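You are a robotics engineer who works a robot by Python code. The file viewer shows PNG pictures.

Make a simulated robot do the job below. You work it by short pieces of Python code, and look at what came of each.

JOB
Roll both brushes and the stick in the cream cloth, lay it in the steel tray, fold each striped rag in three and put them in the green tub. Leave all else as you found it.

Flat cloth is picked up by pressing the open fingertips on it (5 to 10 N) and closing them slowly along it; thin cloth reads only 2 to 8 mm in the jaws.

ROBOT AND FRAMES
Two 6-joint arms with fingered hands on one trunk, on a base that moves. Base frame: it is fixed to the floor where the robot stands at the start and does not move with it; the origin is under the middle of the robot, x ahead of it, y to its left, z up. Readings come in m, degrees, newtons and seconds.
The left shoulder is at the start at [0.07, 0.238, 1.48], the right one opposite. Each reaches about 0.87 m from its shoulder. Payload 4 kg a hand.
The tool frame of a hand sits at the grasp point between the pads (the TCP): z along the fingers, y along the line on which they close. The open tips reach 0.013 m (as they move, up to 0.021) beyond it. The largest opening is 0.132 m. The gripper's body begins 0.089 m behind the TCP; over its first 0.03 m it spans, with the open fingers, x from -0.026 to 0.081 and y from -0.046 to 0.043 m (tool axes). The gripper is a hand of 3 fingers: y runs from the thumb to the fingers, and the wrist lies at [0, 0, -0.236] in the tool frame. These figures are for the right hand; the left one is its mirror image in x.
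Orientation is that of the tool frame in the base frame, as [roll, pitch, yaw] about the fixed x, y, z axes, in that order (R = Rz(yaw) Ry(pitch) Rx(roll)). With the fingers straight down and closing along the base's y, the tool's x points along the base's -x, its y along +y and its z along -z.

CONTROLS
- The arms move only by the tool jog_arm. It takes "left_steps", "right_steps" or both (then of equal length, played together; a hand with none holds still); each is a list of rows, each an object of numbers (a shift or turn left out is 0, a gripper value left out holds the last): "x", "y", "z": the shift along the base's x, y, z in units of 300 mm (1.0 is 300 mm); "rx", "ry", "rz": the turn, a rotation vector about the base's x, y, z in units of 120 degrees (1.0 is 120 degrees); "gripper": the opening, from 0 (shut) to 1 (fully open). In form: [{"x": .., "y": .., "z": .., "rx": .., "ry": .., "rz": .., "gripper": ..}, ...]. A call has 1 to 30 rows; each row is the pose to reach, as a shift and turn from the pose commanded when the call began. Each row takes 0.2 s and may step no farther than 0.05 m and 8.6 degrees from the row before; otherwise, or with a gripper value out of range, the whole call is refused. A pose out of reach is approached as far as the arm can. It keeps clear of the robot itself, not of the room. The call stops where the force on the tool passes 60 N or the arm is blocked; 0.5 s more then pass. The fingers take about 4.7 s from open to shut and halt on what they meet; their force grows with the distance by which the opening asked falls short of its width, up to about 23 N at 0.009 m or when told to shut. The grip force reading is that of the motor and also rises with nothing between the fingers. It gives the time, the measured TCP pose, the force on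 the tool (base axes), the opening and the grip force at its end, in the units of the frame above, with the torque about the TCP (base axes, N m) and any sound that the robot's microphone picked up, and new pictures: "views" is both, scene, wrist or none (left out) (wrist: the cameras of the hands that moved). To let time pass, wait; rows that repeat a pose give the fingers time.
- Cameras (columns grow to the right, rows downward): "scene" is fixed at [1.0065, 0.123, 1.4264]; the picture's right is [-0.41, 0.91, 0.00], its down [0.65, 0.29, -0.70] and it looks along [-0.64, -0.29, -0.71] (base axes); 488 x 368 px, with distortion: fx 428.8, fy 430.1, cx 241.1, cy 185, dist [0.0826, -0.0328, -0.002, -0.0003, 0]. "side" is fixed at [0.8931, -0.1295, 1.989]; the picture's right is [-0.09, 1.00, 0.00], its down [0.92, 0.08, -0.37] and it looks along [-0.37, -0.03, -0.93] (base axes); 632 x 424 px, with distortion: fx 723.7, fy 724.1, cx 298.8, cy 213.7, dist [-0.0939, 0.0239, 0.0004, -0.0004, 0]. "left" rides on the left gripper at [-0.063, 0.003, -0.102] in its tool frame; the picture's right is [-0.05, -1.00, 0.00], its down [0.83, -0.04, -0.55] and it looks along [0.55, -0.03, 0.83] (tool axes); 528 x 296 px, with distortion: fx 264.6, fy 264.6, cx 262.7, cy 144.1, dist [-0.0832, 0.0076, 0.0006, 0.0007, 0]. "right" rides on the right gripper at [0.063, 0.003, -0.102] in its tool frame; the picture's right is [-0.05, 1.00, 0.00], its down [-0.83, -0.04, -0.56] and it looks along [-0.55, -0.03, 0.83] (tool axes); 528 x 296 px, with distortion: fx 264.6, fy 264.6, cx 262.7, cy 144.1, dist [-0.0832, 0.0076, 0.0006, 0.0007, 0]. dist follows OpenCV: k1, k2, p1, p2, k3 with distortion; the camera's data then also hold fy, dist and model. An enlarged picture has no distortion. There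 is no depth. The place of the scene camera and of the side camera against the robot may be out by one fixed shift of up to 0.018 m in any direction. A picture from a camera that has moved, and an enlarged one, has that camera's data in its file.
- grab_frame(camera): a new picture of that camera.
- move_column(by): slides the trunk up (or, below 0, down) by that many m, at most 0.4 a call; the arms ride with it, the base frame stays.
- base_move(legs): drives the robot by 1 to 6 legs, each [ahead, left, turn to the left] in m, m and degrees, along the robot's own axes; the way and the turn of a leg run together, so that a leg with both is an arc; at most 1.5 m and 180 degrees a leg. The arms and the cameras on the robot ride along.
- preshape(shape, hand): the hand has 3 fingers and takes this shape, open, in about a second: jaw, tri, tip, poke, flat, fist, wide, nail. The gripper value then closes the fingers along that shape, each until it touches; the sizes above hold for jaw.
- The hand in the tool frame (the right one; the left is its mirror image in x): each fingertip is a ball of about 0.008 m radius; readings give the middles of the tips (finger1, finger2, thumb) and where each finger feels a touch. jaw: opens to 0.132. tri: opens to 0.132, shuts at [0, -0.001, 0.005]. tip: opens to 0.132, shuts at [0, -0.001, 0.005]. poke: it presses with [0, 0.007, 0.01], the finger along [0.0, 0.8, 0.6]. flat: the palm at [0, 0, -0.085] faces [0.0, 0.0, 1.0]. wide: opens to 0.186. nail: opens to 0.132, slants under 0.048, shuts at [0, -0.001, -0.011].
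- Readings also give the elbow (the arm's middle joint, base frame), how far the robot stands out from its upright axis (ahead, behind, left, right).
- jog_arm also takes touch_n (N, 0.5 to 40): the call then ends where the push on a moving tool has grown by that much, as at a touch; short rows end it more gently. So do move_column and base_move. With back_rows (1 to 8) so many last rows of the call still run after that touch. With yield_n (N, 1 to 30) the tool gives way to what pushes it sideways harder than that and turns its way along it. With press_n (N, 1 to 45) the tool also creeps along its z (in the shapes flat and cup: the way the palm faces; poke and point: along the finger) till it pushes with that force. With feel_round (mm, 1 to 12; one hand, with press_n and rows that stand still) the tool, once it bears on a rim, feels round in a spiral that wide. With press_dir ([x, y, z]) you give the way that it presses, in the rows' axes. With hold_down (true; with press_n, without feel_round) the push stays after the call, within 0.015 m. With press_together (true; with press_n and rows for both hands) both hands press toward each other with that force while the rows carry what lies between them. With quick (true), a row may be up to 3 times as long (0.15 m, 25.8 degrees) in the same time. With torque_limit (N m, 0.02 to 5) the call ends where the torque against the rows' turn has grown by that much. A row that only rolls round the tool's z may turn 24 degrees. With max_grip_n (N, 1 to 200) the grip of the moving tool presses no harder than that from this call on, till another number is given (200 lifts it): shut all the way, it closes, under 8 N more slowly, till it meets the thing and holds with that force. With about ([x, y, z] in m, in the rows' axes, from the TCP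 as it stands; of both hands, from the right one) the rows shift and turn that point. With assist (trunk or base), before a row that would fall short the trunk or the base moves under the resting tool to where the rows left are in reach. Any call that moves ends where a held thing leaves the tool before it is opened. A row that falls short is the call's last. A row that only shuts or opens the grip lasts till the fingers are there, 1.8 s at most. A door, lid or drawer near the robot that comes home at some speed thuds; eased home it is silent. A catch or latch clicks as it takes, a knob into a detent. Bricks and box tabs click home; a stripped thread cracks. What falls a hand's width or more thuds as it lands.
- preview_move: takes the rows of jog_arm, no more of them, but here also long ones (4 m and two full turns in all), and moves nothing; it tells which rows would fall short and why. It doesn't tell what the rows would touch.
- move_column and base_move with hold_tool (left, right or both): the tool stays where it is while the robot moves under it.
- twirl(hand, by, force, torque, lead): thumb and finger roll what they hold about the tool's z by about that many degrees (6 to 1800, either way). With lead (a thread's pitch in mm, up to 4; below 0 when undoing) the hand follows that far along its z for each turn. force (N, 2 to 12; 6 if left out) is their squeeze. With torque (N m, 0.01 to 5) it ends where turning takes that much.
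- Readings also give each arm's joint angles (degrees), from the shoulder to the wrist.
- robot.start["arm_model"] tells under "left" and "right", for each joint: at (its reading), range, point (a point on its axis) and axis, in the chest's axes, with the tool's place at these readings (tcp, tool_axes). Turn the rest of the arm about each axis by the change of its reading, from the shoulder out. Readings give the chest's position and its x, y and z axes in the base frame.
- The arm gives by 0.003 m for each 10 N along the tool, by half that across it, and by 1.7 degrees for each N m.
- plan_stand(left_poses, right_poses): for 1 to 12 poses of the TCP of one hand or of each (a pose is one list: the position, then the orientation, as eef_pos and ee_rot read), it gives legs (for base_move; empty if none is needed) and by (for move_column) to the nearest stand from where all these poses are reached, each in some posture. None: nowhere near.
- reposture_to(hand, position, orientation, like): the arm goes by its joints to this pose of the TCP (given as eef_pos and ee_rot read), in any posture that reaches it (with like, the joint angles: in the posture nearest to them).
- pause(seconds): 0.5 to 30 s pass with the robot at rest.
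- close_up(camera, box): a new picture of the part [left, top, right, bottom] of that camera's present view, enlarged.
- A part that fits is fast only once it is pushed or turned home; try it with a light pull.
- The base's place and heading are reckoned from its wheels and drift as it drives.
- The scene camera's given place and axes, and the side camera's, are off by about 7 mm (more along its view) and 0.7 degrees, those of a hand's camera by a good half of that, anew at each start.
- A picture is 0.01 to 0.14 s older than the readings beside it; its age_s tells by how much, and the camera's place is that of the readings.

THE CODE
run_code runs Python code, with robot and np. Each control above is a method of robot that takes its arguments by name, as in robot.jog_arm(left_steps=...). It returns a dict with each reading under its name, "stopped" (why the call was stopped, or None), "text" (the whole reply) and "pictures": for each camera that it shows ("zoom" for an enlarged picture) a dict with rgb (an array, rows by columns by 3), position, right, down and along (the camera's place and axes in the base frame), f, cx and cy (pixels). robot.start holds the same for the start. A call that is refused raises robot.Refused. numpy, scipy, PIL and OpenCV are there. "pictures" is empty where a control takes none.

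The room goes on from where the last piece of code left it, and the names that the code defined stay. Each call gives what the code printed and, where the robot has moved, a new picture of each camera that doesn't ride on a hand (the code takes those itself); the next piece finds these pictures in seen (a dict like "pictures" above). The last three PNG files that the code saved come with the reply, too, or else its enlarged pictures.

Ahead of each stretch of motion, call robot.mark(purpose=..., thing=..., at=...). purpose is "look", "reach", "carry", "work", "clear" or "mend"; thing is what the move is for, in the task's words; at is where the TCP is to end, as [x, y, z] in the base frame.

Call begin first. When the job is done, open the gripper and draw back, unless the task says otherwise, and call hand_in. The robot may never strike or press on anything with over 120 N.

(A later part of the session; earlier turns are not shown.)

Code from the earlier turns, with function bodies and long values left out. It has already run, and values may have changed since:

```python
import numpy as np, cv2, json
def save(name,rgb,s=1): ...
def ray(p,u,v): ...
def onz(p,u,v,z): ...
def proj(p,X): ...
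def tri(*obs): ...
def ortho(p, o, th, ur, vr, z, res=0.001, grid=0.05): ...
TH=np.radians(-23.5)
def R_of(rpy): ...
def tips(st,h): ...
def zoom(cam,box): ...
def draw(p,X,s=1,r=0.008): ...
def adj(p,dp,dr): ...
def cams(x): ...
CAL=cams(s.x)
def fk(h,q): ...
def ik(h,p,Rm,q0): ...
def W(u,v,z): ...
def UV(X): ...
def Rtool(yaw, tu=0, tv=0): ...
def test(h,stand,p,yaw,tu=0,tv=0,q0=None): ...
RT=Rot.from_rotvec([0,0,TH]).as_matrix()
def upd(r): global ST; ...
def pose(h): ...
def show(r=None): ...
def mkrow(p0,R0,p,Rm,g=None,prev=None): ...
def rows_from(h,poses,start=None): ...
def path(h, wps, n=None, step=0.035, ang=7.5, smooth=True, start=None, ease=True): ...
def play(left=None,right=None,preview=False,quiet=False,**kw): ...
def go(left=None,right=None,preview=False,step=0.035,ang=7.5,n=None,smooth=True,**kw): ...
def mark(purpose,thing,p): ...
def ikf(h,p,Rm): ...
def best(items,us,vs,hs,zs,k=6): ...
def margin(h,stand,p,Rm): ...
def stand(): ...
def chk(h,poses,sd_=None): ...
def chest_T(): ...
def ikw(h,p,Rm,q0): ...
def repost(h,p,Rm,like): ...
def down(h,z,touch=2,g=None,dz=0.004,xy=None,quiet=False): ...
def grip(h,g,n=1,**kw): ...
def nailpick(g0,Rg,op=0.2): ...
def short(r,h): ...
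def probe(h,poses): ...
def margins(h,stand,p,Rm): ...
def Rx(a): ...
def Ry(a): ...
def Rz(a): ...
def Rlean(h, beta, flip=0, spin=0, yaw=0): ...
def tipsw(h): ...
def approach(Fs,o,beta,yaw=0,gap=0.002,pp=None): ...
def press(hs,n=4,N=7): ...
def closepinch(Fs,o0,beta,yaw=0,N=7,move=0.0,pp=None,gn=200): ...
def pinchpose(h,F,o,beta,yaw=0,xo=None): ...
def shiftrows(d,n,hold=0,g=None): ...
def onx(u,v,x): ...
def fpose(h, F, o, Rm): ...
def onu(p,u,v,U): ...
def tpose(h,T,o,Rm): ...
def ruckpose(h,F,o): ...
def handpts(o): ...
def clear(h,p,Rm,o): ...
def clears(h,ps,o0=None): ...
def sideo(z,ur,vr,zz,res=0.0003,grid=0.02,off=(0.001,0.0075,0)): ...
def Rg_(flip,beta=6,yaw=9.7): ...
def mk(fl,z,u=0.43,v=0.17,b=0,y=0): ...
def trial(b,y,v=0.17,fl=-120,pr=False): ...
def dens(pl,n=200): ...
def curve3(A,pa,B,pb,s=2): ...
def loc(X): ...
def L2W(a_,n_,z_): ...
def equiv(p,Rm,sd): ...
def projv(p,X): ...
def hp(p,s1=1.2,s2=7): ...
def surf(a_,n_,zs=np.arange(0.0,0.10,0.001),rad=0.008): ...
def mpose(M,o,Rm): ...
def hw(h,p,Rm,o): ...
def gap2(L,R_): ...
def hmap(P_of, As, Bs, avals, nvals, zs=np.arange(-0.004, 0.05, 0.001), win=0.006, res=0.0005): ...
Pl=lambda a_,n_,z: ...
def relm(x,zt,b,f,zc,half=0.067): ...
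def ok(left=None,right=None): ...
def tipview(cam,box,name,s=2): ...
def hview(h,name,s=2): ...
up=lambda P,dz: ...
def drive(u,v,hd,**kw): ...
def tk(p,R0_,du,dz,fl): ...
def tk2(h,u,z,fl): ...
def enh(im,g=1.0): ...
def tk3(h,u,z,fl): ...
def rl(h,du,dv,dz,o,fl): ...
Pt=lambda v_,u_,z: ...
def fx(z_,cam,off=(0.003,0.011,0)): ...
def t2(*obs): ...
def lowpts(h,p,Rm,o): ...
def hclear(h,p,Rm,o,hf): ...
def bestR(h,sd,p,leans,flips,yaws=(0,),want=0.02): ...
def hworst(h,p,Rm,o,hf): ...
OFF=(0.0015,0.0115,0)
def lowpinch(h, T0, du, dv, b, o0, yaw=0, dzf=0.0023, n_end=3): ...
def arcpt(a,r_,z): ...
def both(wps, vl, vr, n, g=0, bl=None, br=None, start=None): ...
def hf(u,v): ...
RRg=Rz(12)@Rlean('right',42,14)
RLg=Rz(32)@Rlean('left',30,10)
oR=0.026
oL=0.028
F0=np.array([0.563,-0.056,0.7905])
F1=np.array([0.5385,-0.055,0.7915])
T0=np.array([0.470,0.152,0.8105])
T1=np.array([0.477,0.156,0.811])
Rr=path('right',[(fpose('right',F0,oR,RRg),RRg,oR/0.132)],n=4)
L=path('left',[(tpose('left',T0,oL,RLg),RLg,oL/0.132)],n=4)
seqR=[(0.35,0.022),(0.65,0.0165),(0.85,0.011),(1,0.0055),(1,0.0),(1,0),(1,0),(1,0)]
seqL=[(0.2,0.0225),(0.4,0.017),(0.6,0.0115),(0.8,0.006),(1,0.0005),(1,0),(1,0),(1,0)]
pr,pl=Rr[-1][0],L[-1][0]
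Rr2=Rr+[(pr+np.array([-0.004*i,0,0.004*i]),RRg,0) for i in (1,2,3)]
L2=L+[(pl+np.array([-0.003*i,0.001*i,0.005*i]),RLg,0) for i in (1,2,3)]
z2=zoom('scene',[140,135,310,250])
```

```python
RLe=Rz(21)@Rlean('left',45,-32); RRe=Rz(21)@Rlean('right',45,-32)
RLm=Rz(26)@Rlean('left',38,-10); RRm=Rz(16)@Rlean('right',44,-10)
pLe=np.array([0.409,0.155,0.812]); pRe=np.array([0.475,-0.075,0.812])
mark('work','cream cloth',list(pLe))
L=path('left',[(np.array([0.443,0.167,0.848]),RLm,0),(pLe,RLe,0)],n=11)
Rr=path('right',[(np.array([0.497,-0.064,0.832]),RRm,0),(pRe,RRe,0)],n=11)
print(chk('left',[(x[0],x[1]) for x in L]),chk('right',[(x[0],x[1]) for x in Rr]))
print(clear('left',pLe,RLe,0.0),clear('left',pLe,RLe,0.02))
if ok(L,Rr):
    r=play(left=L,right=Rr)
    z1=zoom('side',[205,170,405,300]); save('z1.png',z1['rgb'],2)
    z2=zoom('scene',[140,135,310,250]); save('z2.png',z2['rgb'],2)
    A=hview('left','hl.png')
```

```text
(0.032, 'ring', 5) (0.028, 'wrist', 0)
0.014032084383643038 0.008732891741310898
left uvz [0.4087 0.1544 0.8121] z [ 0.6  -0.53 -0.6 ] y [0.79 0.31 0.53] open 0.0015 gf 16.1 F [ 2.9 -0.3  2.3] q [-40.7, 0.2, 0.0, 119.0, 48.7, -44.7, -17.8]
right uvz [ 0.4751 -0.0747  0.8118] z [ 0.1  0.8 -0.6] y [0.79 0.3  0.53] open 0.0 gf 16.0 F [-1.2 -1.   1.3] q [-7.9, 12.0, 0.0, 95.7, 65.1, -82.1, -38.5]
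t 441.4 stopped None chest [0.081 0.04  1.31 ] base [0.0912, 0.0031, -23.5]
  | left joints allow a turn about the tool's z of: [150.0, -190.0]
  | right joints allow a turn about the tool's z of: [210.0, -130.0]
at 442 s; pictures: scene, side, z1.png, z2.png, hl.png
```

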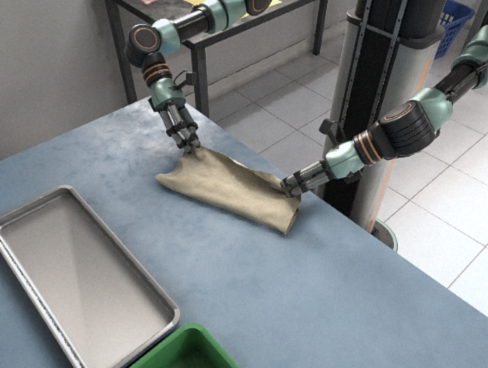

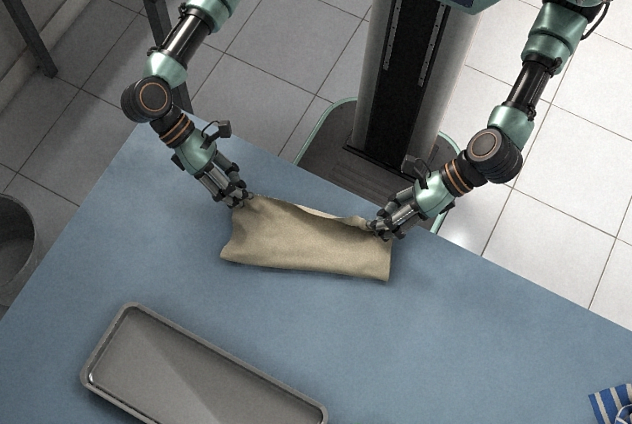

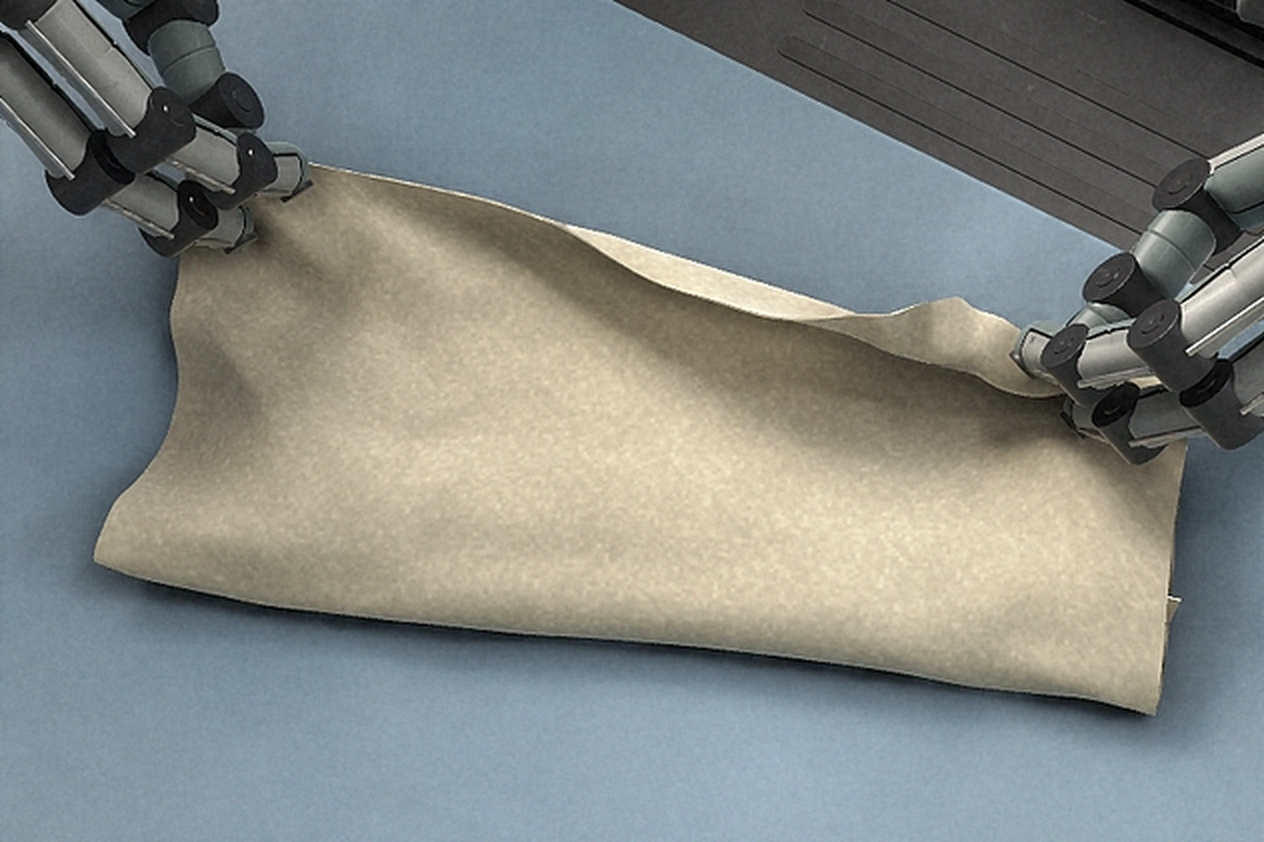

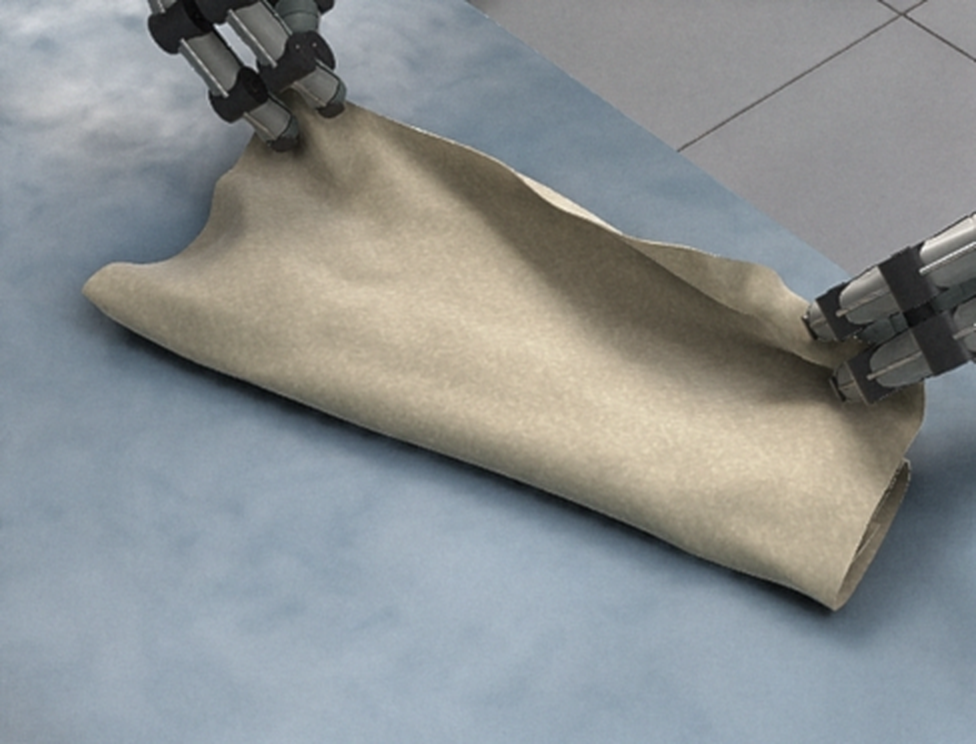

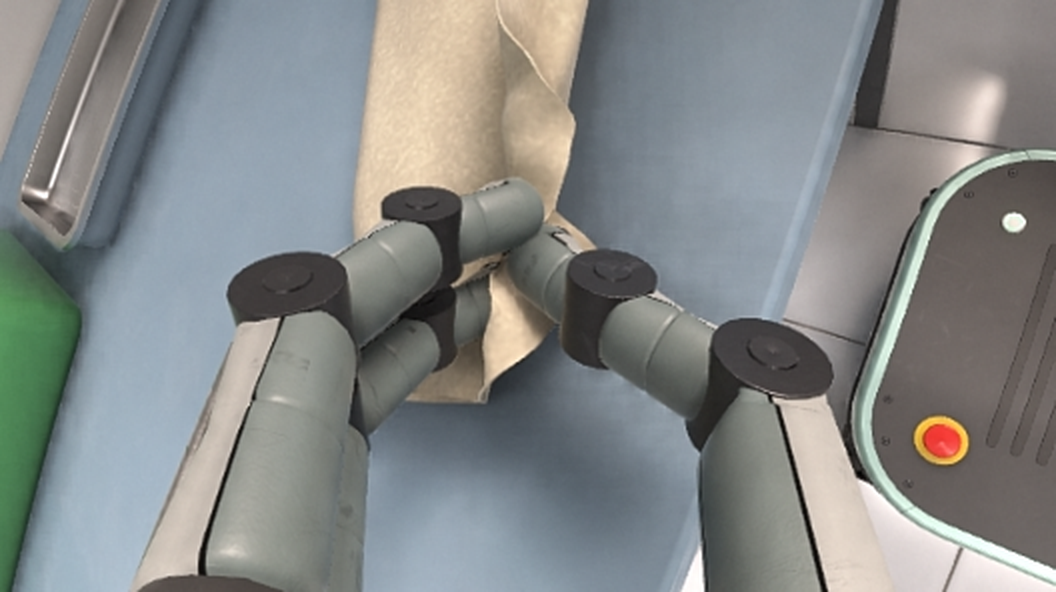

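```python
nn=np.array([-0.934,-0.358,0]); tt=np.array([-0.358,0.934,0])
RLf=Rz(21)@Rlean('left',45,-40); RRf=Rz(21)@Rlean('right',45,-40)
a=pLe+0.008*nn+0.003*tt+[0,0,-0.007]; b=pRe+0.006*nn-0.002*tt+[0,0,-0.007]
print(clear('left',a,RLf,0.0),clear('left',a+[0,0,0.003],RLf,0.02),clear('right',b,RRf,0.0))
L=path('left',[(a,RLf,0)],n=3); Rr=path('right',[(b,RRf,0)],n=3)
for i,o in enumerate((0.006,0.012,0.018,0.022)):
    L.append((a+[0,0,0.001*(i+1)]+0.001*(i+1)*nn,RLf,o/0.132)); Rr.append((b+[0,0,0.001*(i+1)]+0.001*(i+1)*nn,RRf,o/0.132))
a2=a+0.018*nn+0.028*tt+[0,0,0.03]; b2=b+0.018*nn-0.028*tt+[0,0,0.03]
L+=path('left',[(a2,RLf,0.045/0.132)],n=5,start=(L[-1][0],RLf)); Rr+=path('right',[(b2,RRf,0.045/0.132)],n=5,start=(Rr[-1][0],RRf))
print(chk('left',[(x[0],x[1]) for x in L]),chk('right',[(x[0],x[1]) for x in Rr]))
print([round(x[2]*0.132,3) for x in L])
mark('clear','cream cloth',list(a2))
if ok(L,Rr):
    r=play(left=L,right=Rr)
    z1=zoom('side',[205,170,405,300]); save('z1.png',z1['rgb'],2)
    z2=zoom('scene',[140,135,310,250]); save('z2.png',z2['rgb'],2)
    A=hview('left','hl.png')
```

```text
0.006248210631142368 0.0028203345342770227 0.006248210631142368
(0.036, 'ring', 11) (0.089, 'ring', 11)
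[0.0, 0.0, 0.0, 0.006, 0.012, 0.018, 0.022, 0.045, 0.045, 0.045, 0.045, 0.045]
left uvz [0.373  0.1748 0.835 ] z [ 0.68 -0.5  -0.54] y [0.71 0.27 0.64] open 0.0443 gf 0.1 F [ 2.5 -0.3  2.2] q [-50.9, 4.9, 0.0, 123.6, 60.0, -33.9, -31.3]
right uvz [ 0.463  -0.1122  0.8356] z [ 0.17  0.82 -0.54] y [0.71 0.28 0.64] open 0.0453 gf 0.1 F [-1.4 -1.5  1.1] q [-13.7, 22.0, 0.0, 100.5, 78.3, -74.6, -44.8]
t 444.6 stopped None chest [0.081 0.04  1.31 ] base [0.0912, 0.0031, -23.5]
  | left joints allow a turn about the tool's z of: [140.0, -200.0]
  | right joints allow a turn about the tool's z of: [210.0, -120.0]
at 445 s; pictures: scene, side, z1.png, z2.png, hl.png
```

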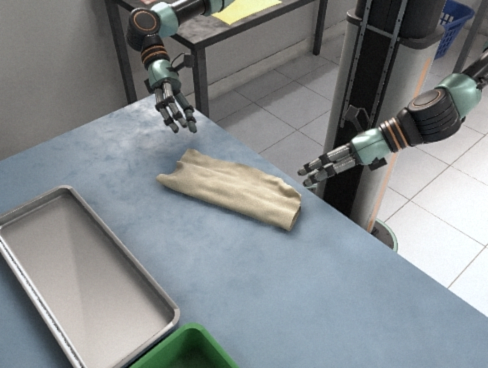

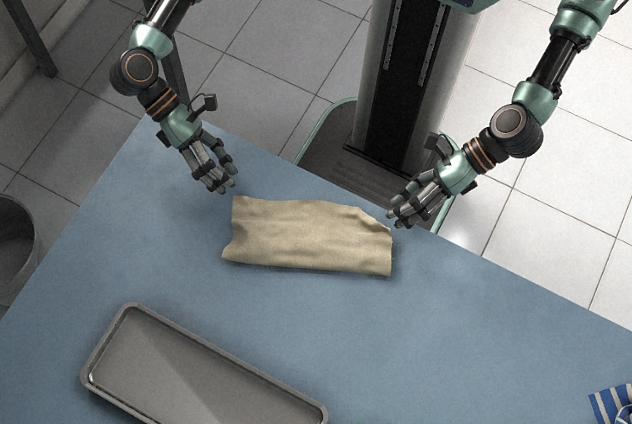

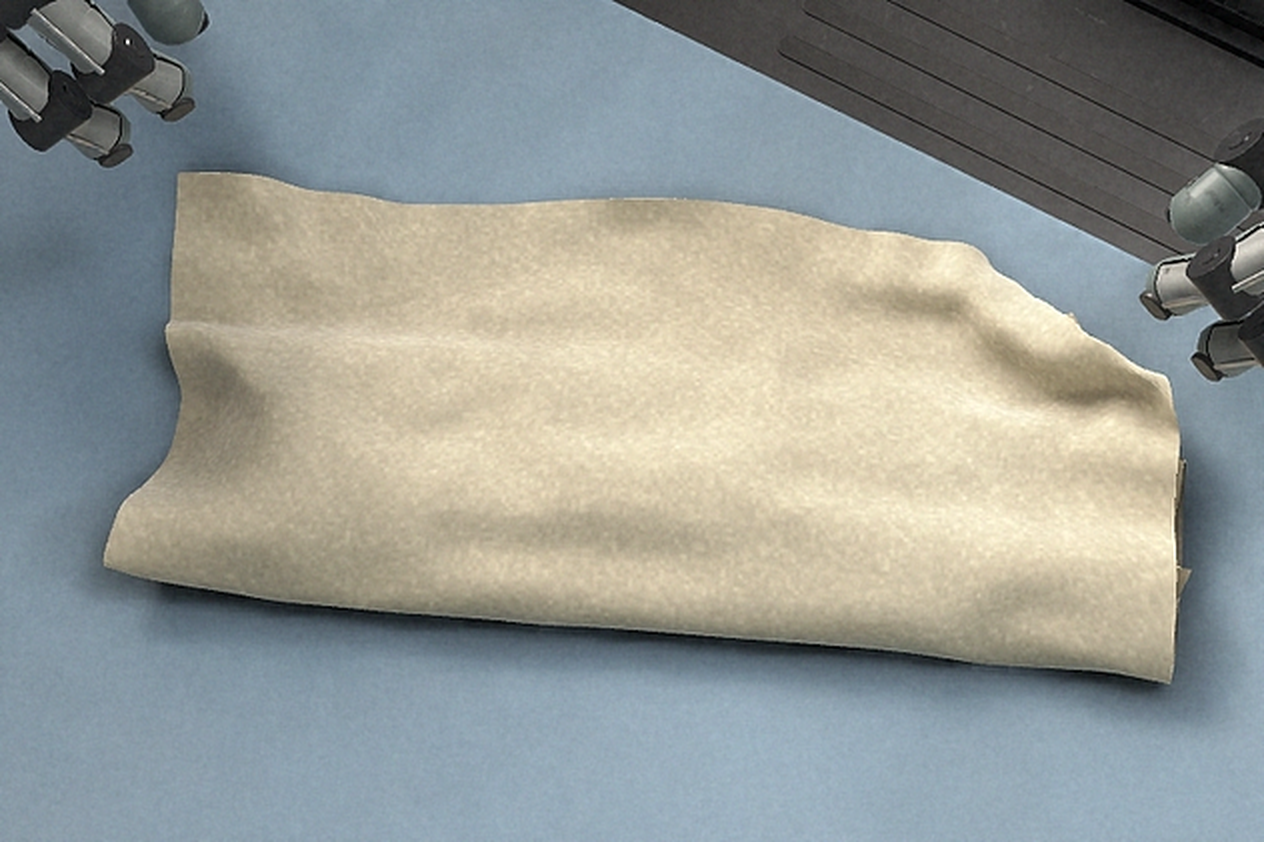

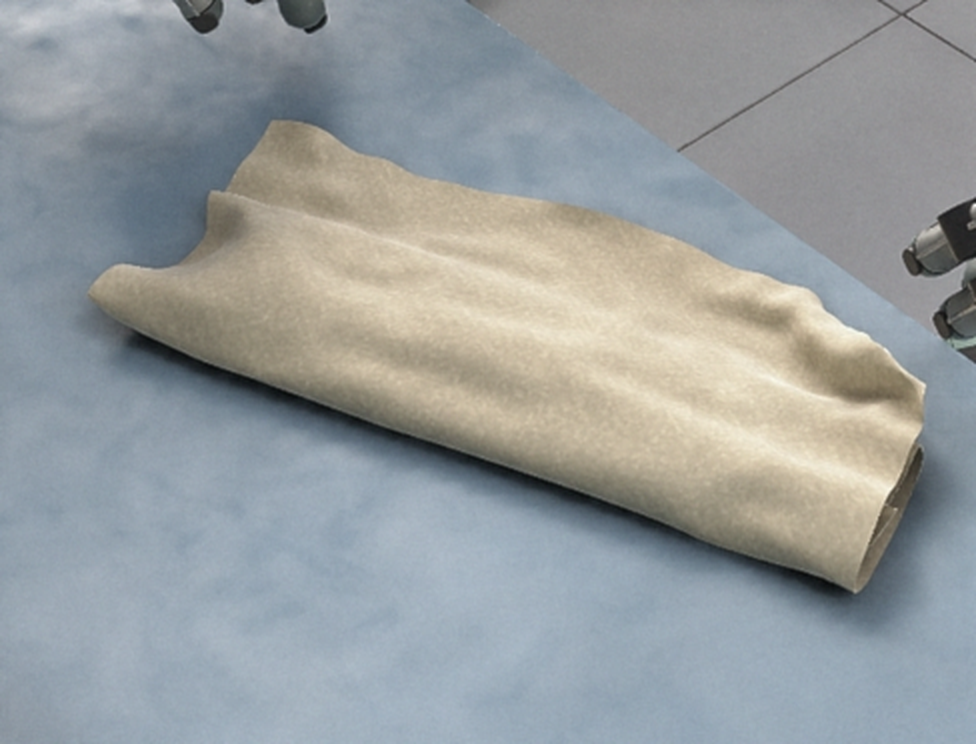

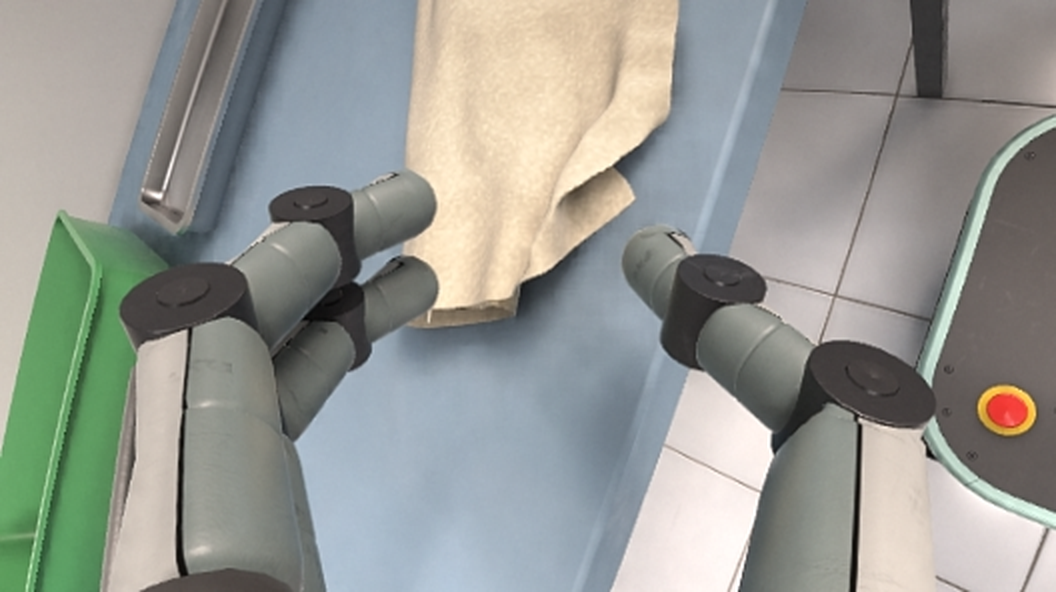

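```python
Z1=fx(z1,'side',OFF); Z2=fx(z2,'scene',OFF); AL=adj(A,*CAL['left'])
print('F right',t2((Z1,104,566),(Z2,88,294)))
print('F left',t2((Z1,1170,683),(Z2,857,592)))
print('N left',t2((Z1,1186,461),(Z2,922,447),(AL,516,312)))
print('inner corner',t2((Z1,1191,569),(Z2,899,508)))
print('ridge right',t2((Z1,166,324),(Z2,211,191)))
print('tail R corner',t2((Z1,179,173),(Z2,273,121)))
print('tail L',t2((Z1,1168,378),(Z2,925,385)))
print('F line'); 
for x,y in [(200,588),(300,604),(500,621),(700,636),(900,653),(1050,669)]: print(np.round(UV(onz(Z1,x/2,y/2,0.788)),4))
B=hview('right','hr.png')
o=ortho(Z1,[0,0],TH,(0.34,0.62),(-0.13,0.26),0.795,0.0004,0.02)
save('o.png',o)
zr=zoom('right',[180,60,380,220]); save('zr.png',zr['rgb'],2)
```

```text
F right (array([ 0.5857, -0.0515,  0.797 ]), array([0.0001, 0.0001]))
F left (array([0.4721, 0.2188, 0.7831]), array([0.0001, 0.0001]))
N left (array([0.4122, 0.1924, 0.7855]), array([0.0023, 0.0009, 0.0017]))
inner corner (array([0.4442, 0.21  , 0.7955]), array([0.0001, 0.0001]))
ridge right (array([ 0.5142, -0.0757,  0.7871]), array([0.0011, 0.0011]))
tail R corner (array([ 0.4703, -0.097 ,  0.7825]), array([0.0003, 0.0003]))
tail L (array([0.3984, 0.1801, 0.7984]), array([0.0005, 0.0005]))
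F line
[ 0.5763 -0.0274  0.788 ]
[ 0.5672 -0.0009  0.788 ]
[0.5454 0.0497 0.788 ]
[0.523  0.0999 0.788 ]
[0.5013 0.1503 0.788 ]
[0.4858 0.1883 0.788 ]
at 445 s; pictures: hr.png, o.png, zr.png
```

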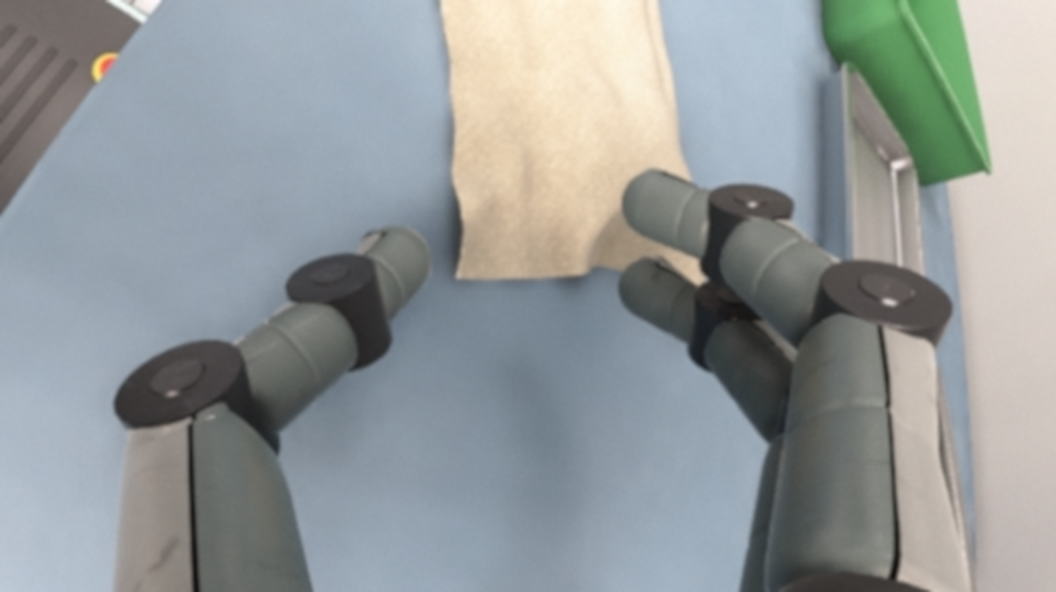

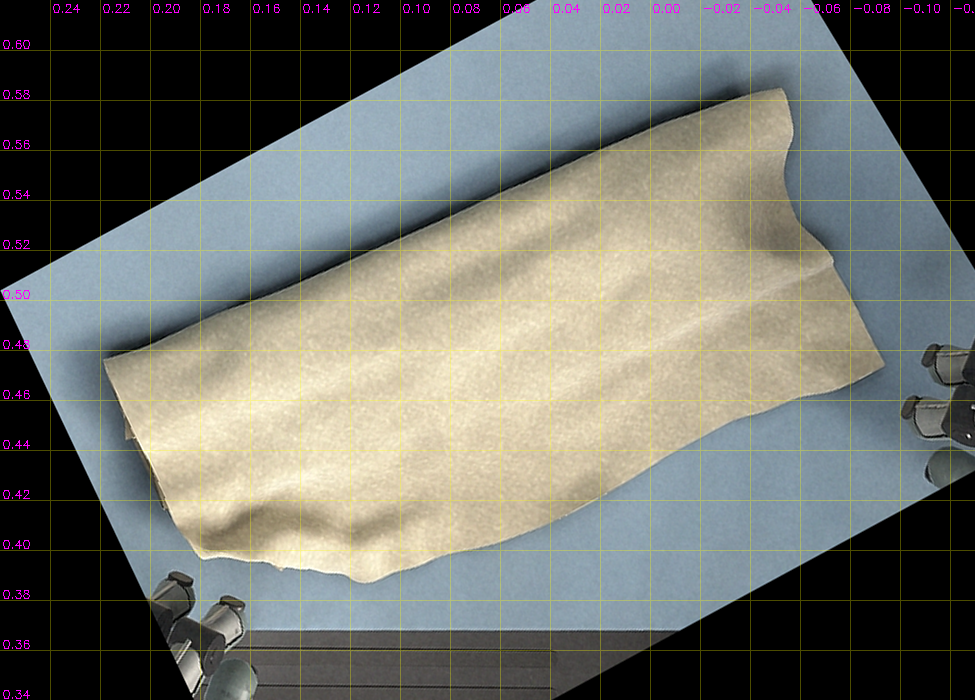

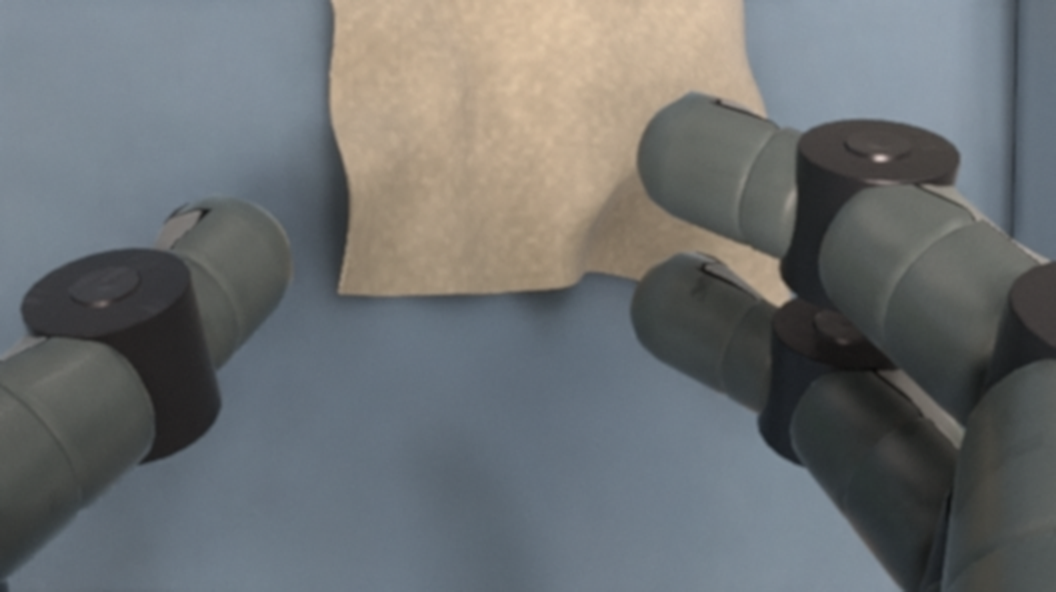

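```python
import cv2
from scipy import ndimage as ndi
def samp(P,X):
    d=X-np.array(P['position']); zc=d@np.array(P['along'])
    x=(d@np.array(P['right']))/zc; y=(d@np.array(P['down']))/zc
    if P.get('dist') is not None and np.any(P['dist']):
        k1,k2,p1,p2,k3=P['dist']; r2=x*x+y*y; f=1+k1*r2+k2*r2*r2+k3*r2**3
        x,y=x*f+2*p1*x*y+p2*(r2+2*x*x), y*f+p1*(r2+2*y*y)+2*p2*x*y
    px=P['f']*x+P['cx']; py=P.get('fy',P['f'])*y+P['cy']
    g=P['rgb'].astype(np.float32).mean(2)
    return cv2.remap(g,px.astype(np.float32),py.astype(np.float32),cv2.INTER_LINEAR,borderValue=0)
def sweep(Ps,ur,vr,zs,res=0.0005,s_hp=0.0025,s_win=0.004):
    us=np.arange(ur[1],ur[0],-res); vs=np.arange(vr[1],vr[0],-res)
    U,V=np.meshgrid(us,vs,indexing='ij'); sc=[]
    for z in zs:
        X=np.stack([U,V,np.full_like(U,z)],-1)@RT.T
        I=[]
        for P in Ps:
            a=samp(P,X); a=ndi.gaussian_filter(a,0.0005/res)-ndi.gaussian_filter(a,s_hp/res)
            a=a/np.sqrt(ndi.gaussian_filter(a*a,s_hp/res)+0.05); I.append(a)
        c=0;n=0
        for i in range(len(I)):
            for j in range(i):
                c=c+ndi.gaussian_filter(I[i]*I[j],s_win/res); n+=1
        sc.append(c/n)
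    sc=np.array(sc); sc=ndi.gaussian_filter1d(sc,0.7,axis=0)
    return us,vs,np.array(zs)[sc.argmax(0)],sc.max(0)
print(W(0.5,0.1,0.8), RT@np.array([0.5,0.1,0.8]))
za=fx(zoom('side',[210,190,310,275]),'side',OFF); zb=fx(zoom('scene',[150,145,235,210]),'scene',OFF)
us,vs,H,C=sweep([za,zb],(0.44,0.60),(-0.10,0.08),np.arange(0.776,0.82,0.0007))
def hshow(H,C,us,vs,z0=0.778,z1_=0.815,thr=0.2,s=2):
    im=cv2.applyColorMap(np.clip((H-z0)/(z1_-z0)*255,0,255).astype(np.uint8),cv2.COLORMAP_JET)[...,::-1].copy()
    im[C<thr]=0; im=cv2.resize(im,None,fx=s,fy=s,interpolation=cv2.INTER_NEAREST); res=abs(us[1]-us[0])
    for u in np.arange(np.ceil(us[-1]/0.02)*0.02,us[0],0.02):
        y=int((us[0]-u)/res*s); cv2.line(im,(0,y),(im.shape[1],y),(255,255,255),1); cv2.putText(im,'%.2f'%u,(2,y-2),0,0.45,(255,255,255),1)
    for v in np.arange(np.ceil(vs[-1]/0.02)*0.02,vs[0],0.02):
        x=int((vs[0]-v)/res*s); cv2.line(im,(x,0),(x,im.shape[0]),(255,255,255),1); cv2.putText(im,'%.2f'%v,(x+2,12),0,0.45,(255,255,255),1)
    return im
save('h.png',hshow(H,C,us,vs)); save('za.png',za['rgb'],2); save('zb.png',zb['rgb'],2)
```

```text
[ 0.49840494 -0.10766853  0.8       ] [ 0.49840494 -0.10766853  0.8       ]
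at 445 s; pictures: h.png, za.png, zb.png
```

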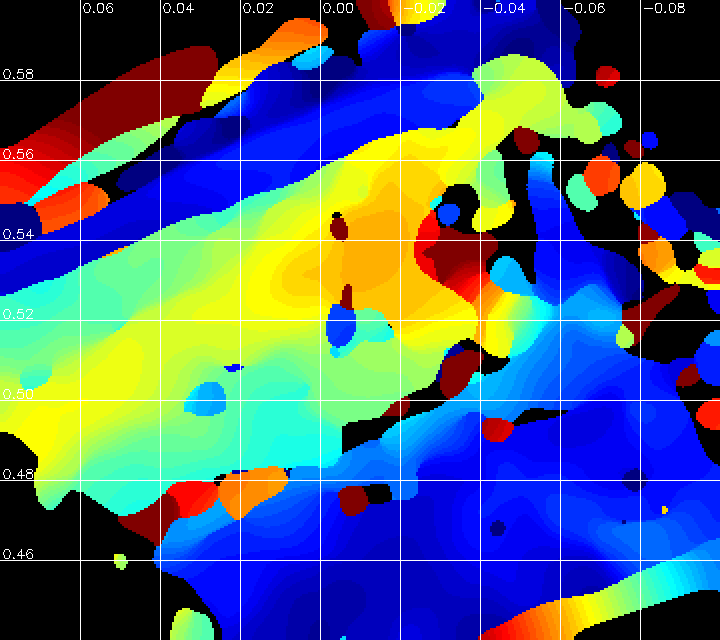

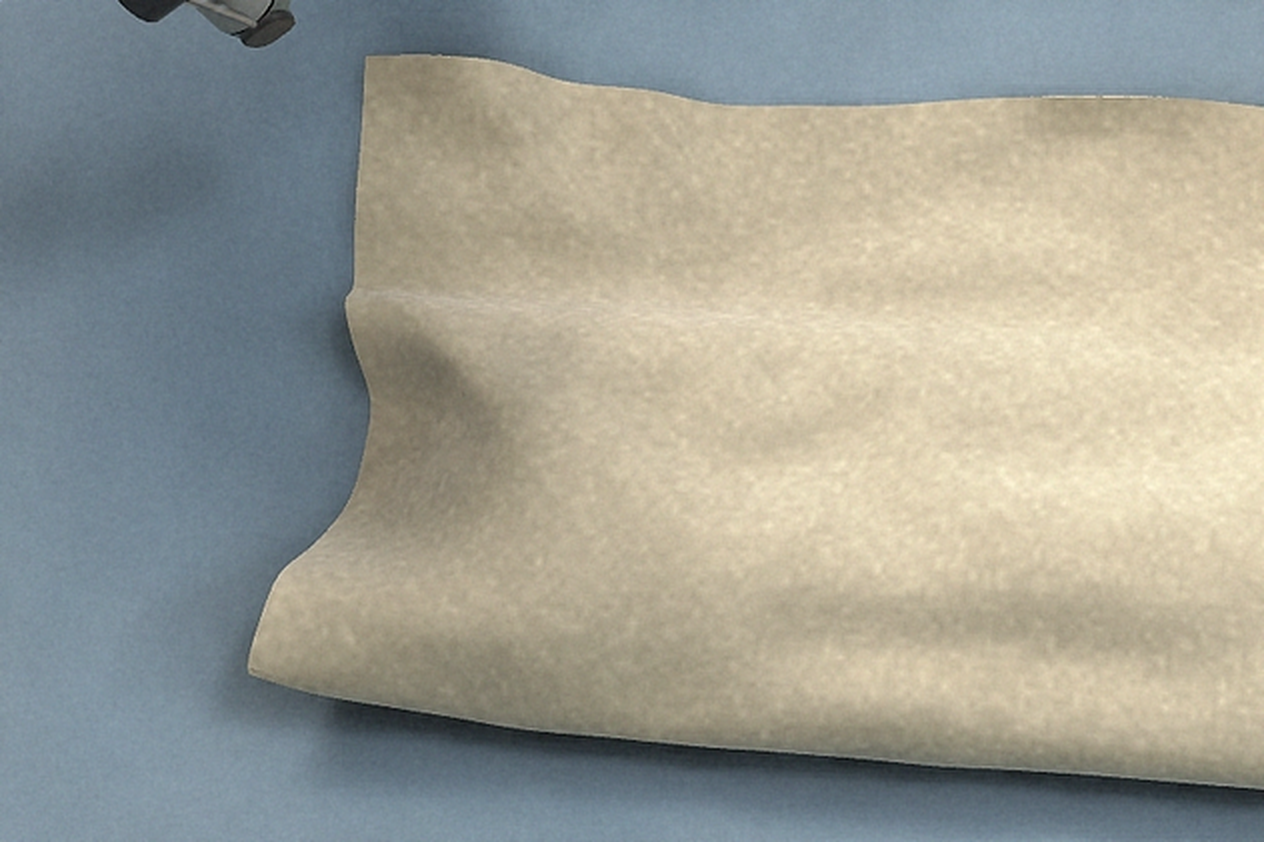

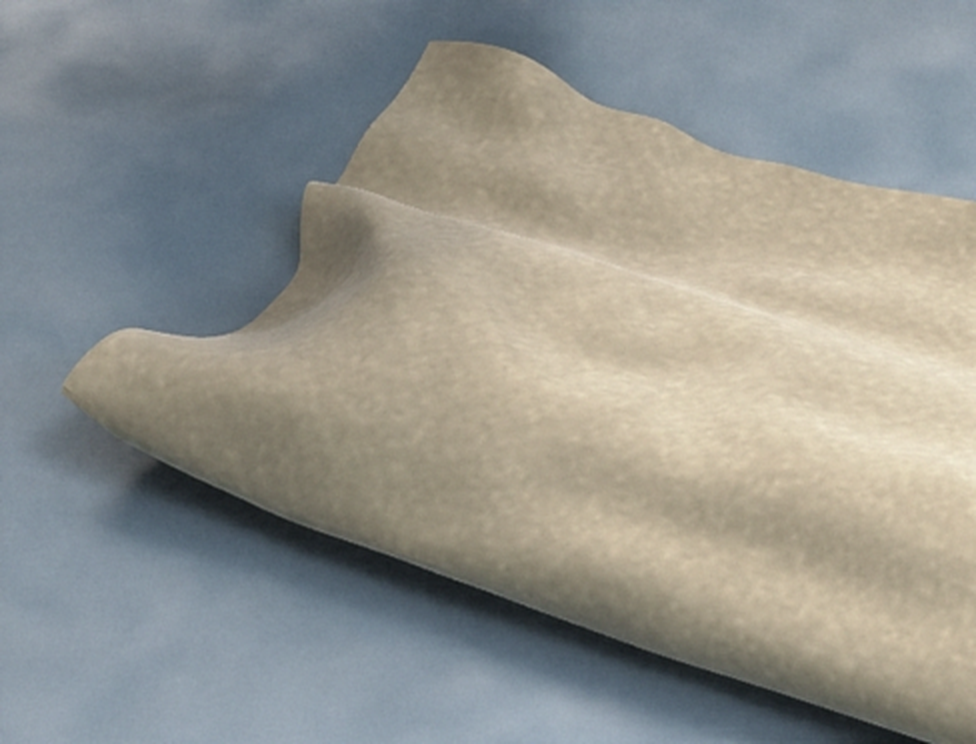

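```python
za=fx(zoom('side',[310,200,410,290]),'side',OFF); zb=fx(zoom('scene',[225,165,310,240]),'scene',OFF)
us,vs,H,C=sweep([za,zb],(0.37,0.54),(0.05,0.23),np.arange(0.776,0.82,0.0007))
save('h.png',hshow(H,C,us,vs)); save('zb.png',zb['rgb'],2)
ya=np.radians(23); nn=np.array([-np.cos(ya),-np.sin(ya),0]); tt=np.array([-np.sin(ya),np.cos(ya),0])
FR=np.array([0.5885,-0.0525,0])
def PK(t,n,z): return FR+t*tt+n*nn+[0,0,z]
print(PK(0.295,0,0),PK(0.038,0.078,0),PK(0.262,0.08,0))
def gather(h,t,n0,n1,o0,b,yaw,c=0.0003,dzf=0.001,n_end=3,fmax=18):
    rows=[]; N=int(np.ceil(o0/0.0055))
    for i in range(N+1+n_end):
        a=min(i/N,1); o=o0*(1-a); oe=max(o,0.005)
        fl=-np.degrees(np.arcsin(np.clip((0.012*np.sin(np.radians(b))-dzf)/(oe+0.016)/np.cos(np.radians(0)),-1,1))); fl=max(fl,-fmax)
        Rm=Rz(yaw)@Rlean(h,b,fl)
        p=tpose(h,PK(t,n0+(n1-n0)*a,0.79),o,Rm)
        p=p+[0,0,c-clear(h,p,Rm,oe)]
        rows.append((p,Rm,o/0.132))
    return rows
for b in (30,35,40,45):
    gl=gather('left',0.262,0.080,0.038,0.076,b,23); gr=gather('right',0.038,0.078,0.040,0.074,b,23)
    print(b,chk('left',[(x[0],x[1]) for x in gl]),chk('right',[(x[0],x[1]) for x in gr]),np.round(gl[0][0],4),np.round(gl[-1][0],4),np.round(gr[0][0],4),np.round(gr[-1][0],4))
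```

```text
[0.47323432 0.21904893 0.        ] [ 0.50185284 -0.04799784  0.        ] [0.41248806 0.15741378 0.        ]
30 (0.036, 'abd', 14) (0.015, 'abd', 2) [0.4547 0.1775 0.7976] [0.4577 0.1788 0.7973] [ 0.5447 -0.032   0.7976] [ 0.5449 -0.0319  0.7973]
35 (0.053, 'ring', 14) (0.033, 'abd', 1) [0.4546 0.1778 0.7978] [0.4574 0.179  0.7975] [ 0.5448 -0.0323  0.7978] [ 0.5448 -0.0322  0.7975]
40 (0.057, 'ring', 13) (0.049, 'abd', 2) [0.4544 0.178  0.798 ] [0.4572 0.1792 0.7976] [ 0.5449 -0.0325  0.798 ] [ 0.5448 -0.0325  0.7976]
45 (0.062, 'ring', 13) (0.063, 'far', 0) [0.4543 0.1782 0.798 ] [0.4571 0.1794 0.798 ] [ 0.5449 -0.0328  0.798 ] [ 0.545  -0.0328  0.798 ]
at 445 s; pictures: h.png, zb.png
```

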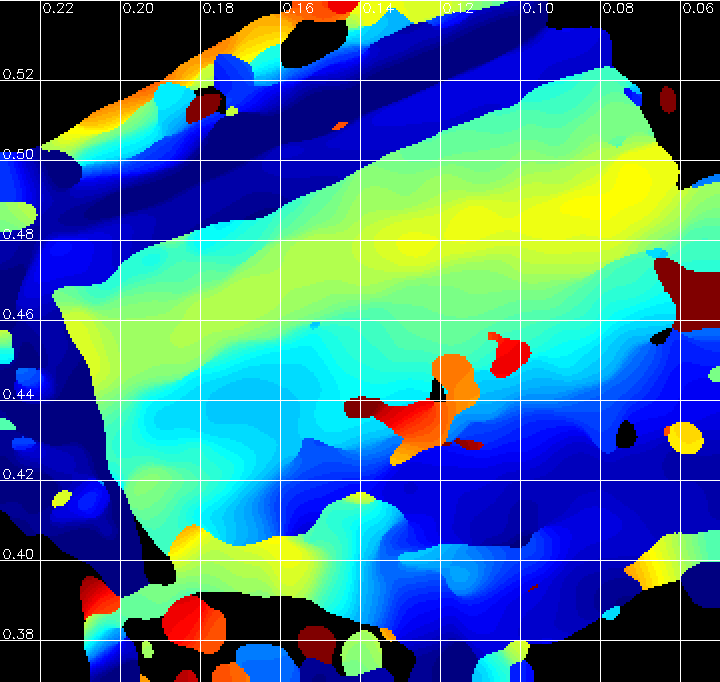

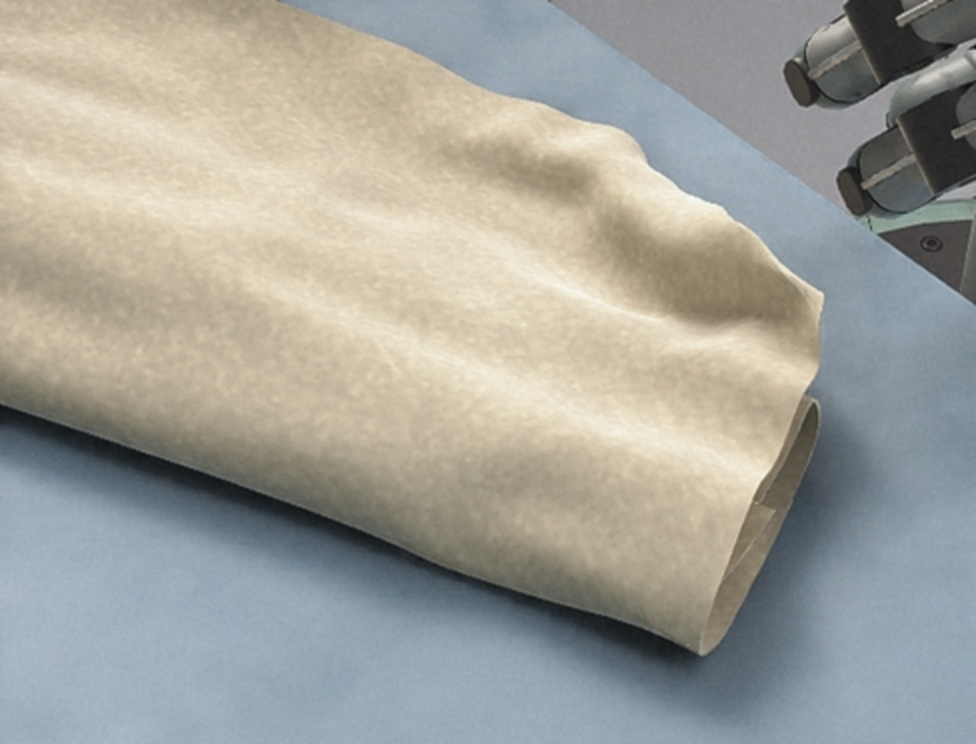

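```python
gl=gather('left',0.262,0.080,0.038,0.076,33,23); gr=gather('right',0.038,0.078,0.040,0.074,36,23)
for h,g in (('left',gl),('right',gr)):
    for p,Rm,gv in g[::2]:
        o=gv*0.132
        T=p-tpose(h,np.zeros(3),o,Rm); F=p-fpose(h,np.zeros(3),o,Rm)
        print(h,round(o,3),np.round(T,4),np.round(F,4),round(clear(h,p,Rm,o),4))
print(tipsw('left'),tipsw('right'))
pl,Rl=pose('left'); print(pl-tpose('left',np.zeros(3),0.0443,Rl),pl-fpose('left',np.zeros(3),0.0443,Rl))
```

```text
left 0.076 [0.4125 0.1574 0.7916] [0.4946 0.2026 0.7898] 0.0003
left 0.065 [0.418  0.1598 0.7916] [0.4902 0.2007 0.7898] 0.0003
left 0.054 [0.4235 0.1621 0.7915] [0.4858 0.1989 0.7898] 0.0003
left 0.043 [0.4291 0.1644 0.7915] [0.4814 0.197  0.7898] 0.0003
left 0.033 [0.4346 0.1668 0.7915] [0.477  0.1951 0.7898] 0.0003
left 0.022 [0.4401 0.1691 0.7914] [0.4726 0.1933 0.7898] 0.0003
left 0.011 [0.4456 0.1715 0.7913] [0.4684 0.1915 0.7898] 0.0003
left 0.0 [0.4511 0.1738 0.7918] [0.4643 0.1898 0.7891] -0.0004
left 0.0 [0.4511 0.1738 0.7918] [0.4643 0.1898 0.7891] -0.0004
right 0.074 [ 0.5019 -0.048   0.7915] [ 0.5895 -0.0207  0.7898] 0.0003
right 0.063 [ 0.5068 -0.0459  0.7915] [ 0.5848 -0.0227  0.7898] 0.0003
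right 0.053 [ 0.5118 -0.0438  0.7915] [ 0.5801 -0.0247  0.7898] 0.0003
right 0.042 [ 0.5168 -0.0416  0.7915] [ 0.5754 -0.0267  0.7898] 0.0003
right 0.032 [ 0.5218 -0.0395  0.7914] [ 0.5708 -0.0286  0.7898] 0.0003
right 0.021 [ 0.5268 -0.0374  0.7913] [ 0.5662 -0.0306  0.7898] 0.0003
right 0.011 [ 0.5318 -0.0353  0.7912] [ 0.5618 -0.0325  0.7898] 0.0003
right 0.0 [ 0.5368 -0.0332  0.7918] [ 0.5575 -0.0343  0.7892] -0.0003
right 0.0 [ 0.5368 -0.0332  0.7918] [ 0.5575 -0.0343  0.7892] -0.0003
[[0.39578544 0.17042551 0.85729744]
 [0.40001325 0.19051642 0.84558928]
 [0.35293081 0.16513955 0.81296416]] [[ 0.47724412 -0.09351601  0.85994275]
 [ 0.49431085 -0.10499468  0.84679221]
 [ 0.4406419  -0.1172256   0.81364078]]
[0.35349135 0.16429414 0.81278094] [0.40000484 0.19051279 0.8452119 ]
at 445 s; pictures: none, as the robot has not moved
```

```python
mark('reach','ends of the rolled cream cloth',list(gl[0][0]))
L=path('left',[(gl[0][0]+[-0.004,0,0.034],gl[0][1],gl[0][2]),(gl[0][0],gl[0][1],gl[0][2])],n=11)
Rr=path('right',[(gr[0][0]+[-0.004,0,0.036],gr[0][1],gr[0][2]),(gr[0][0],gr[0][1],gr[0][2])],n=11)
for x,y in zip(L,Rr):
    print(np.round(x[0]-fpose('left',np.zeros(3),x[2]*0.132,x[1]),3),np.round(y[0]-fpose('right',np.zeros(3),y[2]*0.132,y[1]),3))
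print(chk('left',[(x[0],x[1]) for x in L]),chk('right',[(x[0],x[1]) for x in Rr]),ok(L,Rr))
```

```text
[0.418 0.195 0.854] [ 0.51  -0.095  0.854]
[0.427 0.196 0.85 ] [ 0.52  -0.086  0.85 ]
[0.437 0.197 0.846] [ 0.53  -0.076  0.847]
[0.447 0.198 0.842] [ 0.54  -0.066  0.843]
[0.456 0.199 0.839] [ 0.55  -0.056  0.84 ]
[0.465 0.2   0.835] [ 0.56  -0.047  0.836]
[0.474 0.201 0.831] [ 0.569 -0.037  0.832]
[0.483 0.202 0.827] [ 0.578 -0.028  0.828]
[0.49  0.203 0.818] [ 0.585 -0.022  0.818]
[0.493 0.203 0.803] [ 0.588 -0.021  0.802]
[0.495 0.203 0.79 ] [ 0.589 -0.021  0.79 ]
(0.03, 'ring', 3) (0.035, 'abd', 8) True
at 445 s; pictures: scene, side
```

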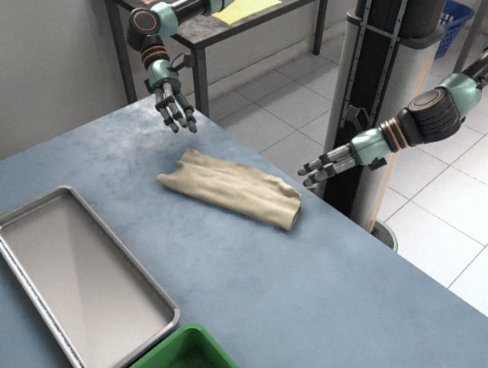

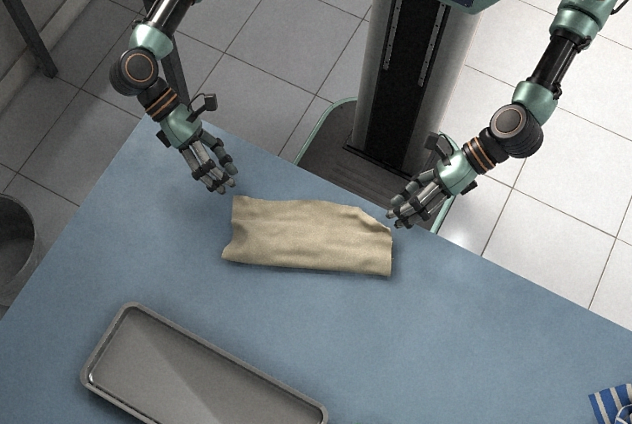

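```python
r=play(left=L,right=Rr)
A=hview('left','hl.png'); B=hview('right','hr.png')
z2=zoom('scene',[140,135,310,250]); save('z2.png',z2['rgb'],2)
print(tipsw('left'),tipsw('right'))
```

```text
left uvz [0.4557 0.1779 0.798 ] z [ 0.26 -0.48 -0.84] y [0.92 0.39 0.06] open 0.076 gf 0.0 F [1.1 0.  3.6] q [-18.7, 3.4, 0.0, 113.8, 32.4, -78.7, 21.5]
right uvz [ 0.5453 -0.0318  0.7976] z [-0.18  0.56 -0.81] y [0.92 0.39 0.07] open 0.0738 gf 0.1 F [-0.4 -1.9  3. ] q [16.3, -4.1, 0.0, 75.0, 31.2, -100.4, -19.2]
t 448.0 stopped None chest [0.082 0.04  1.31 ] base [0.0912, 0.0031, -23.5]
  | left_touch: [-, [0.015, 0.0471, 0.0133], -]
  | right_touch: [-, [-0.0163, 0.0472, 0.0137], [-0.005, -0.0506, 0.0133]]
  | left joints allow a turn about the tool's z of: [190.0, -150.0]
  | right joints allow a turn about the tool's z of: [190.0, -150.0]
[[0.50256315 0.1838036  0.80266538]
 [0.4960711  0.20330654 0.79114155]
 [0.41361759 0.15769535 0.79157457]] [[ 0.58173353 -0.00293942  0.80373148]
 [ 0.59007887 -0.02035136  0.78930374]
 [ 0.50216624 -0.04719317  0.79078614]]
at 448 s; pictures: scene, side, hl.png, hr.png, z2.png
```

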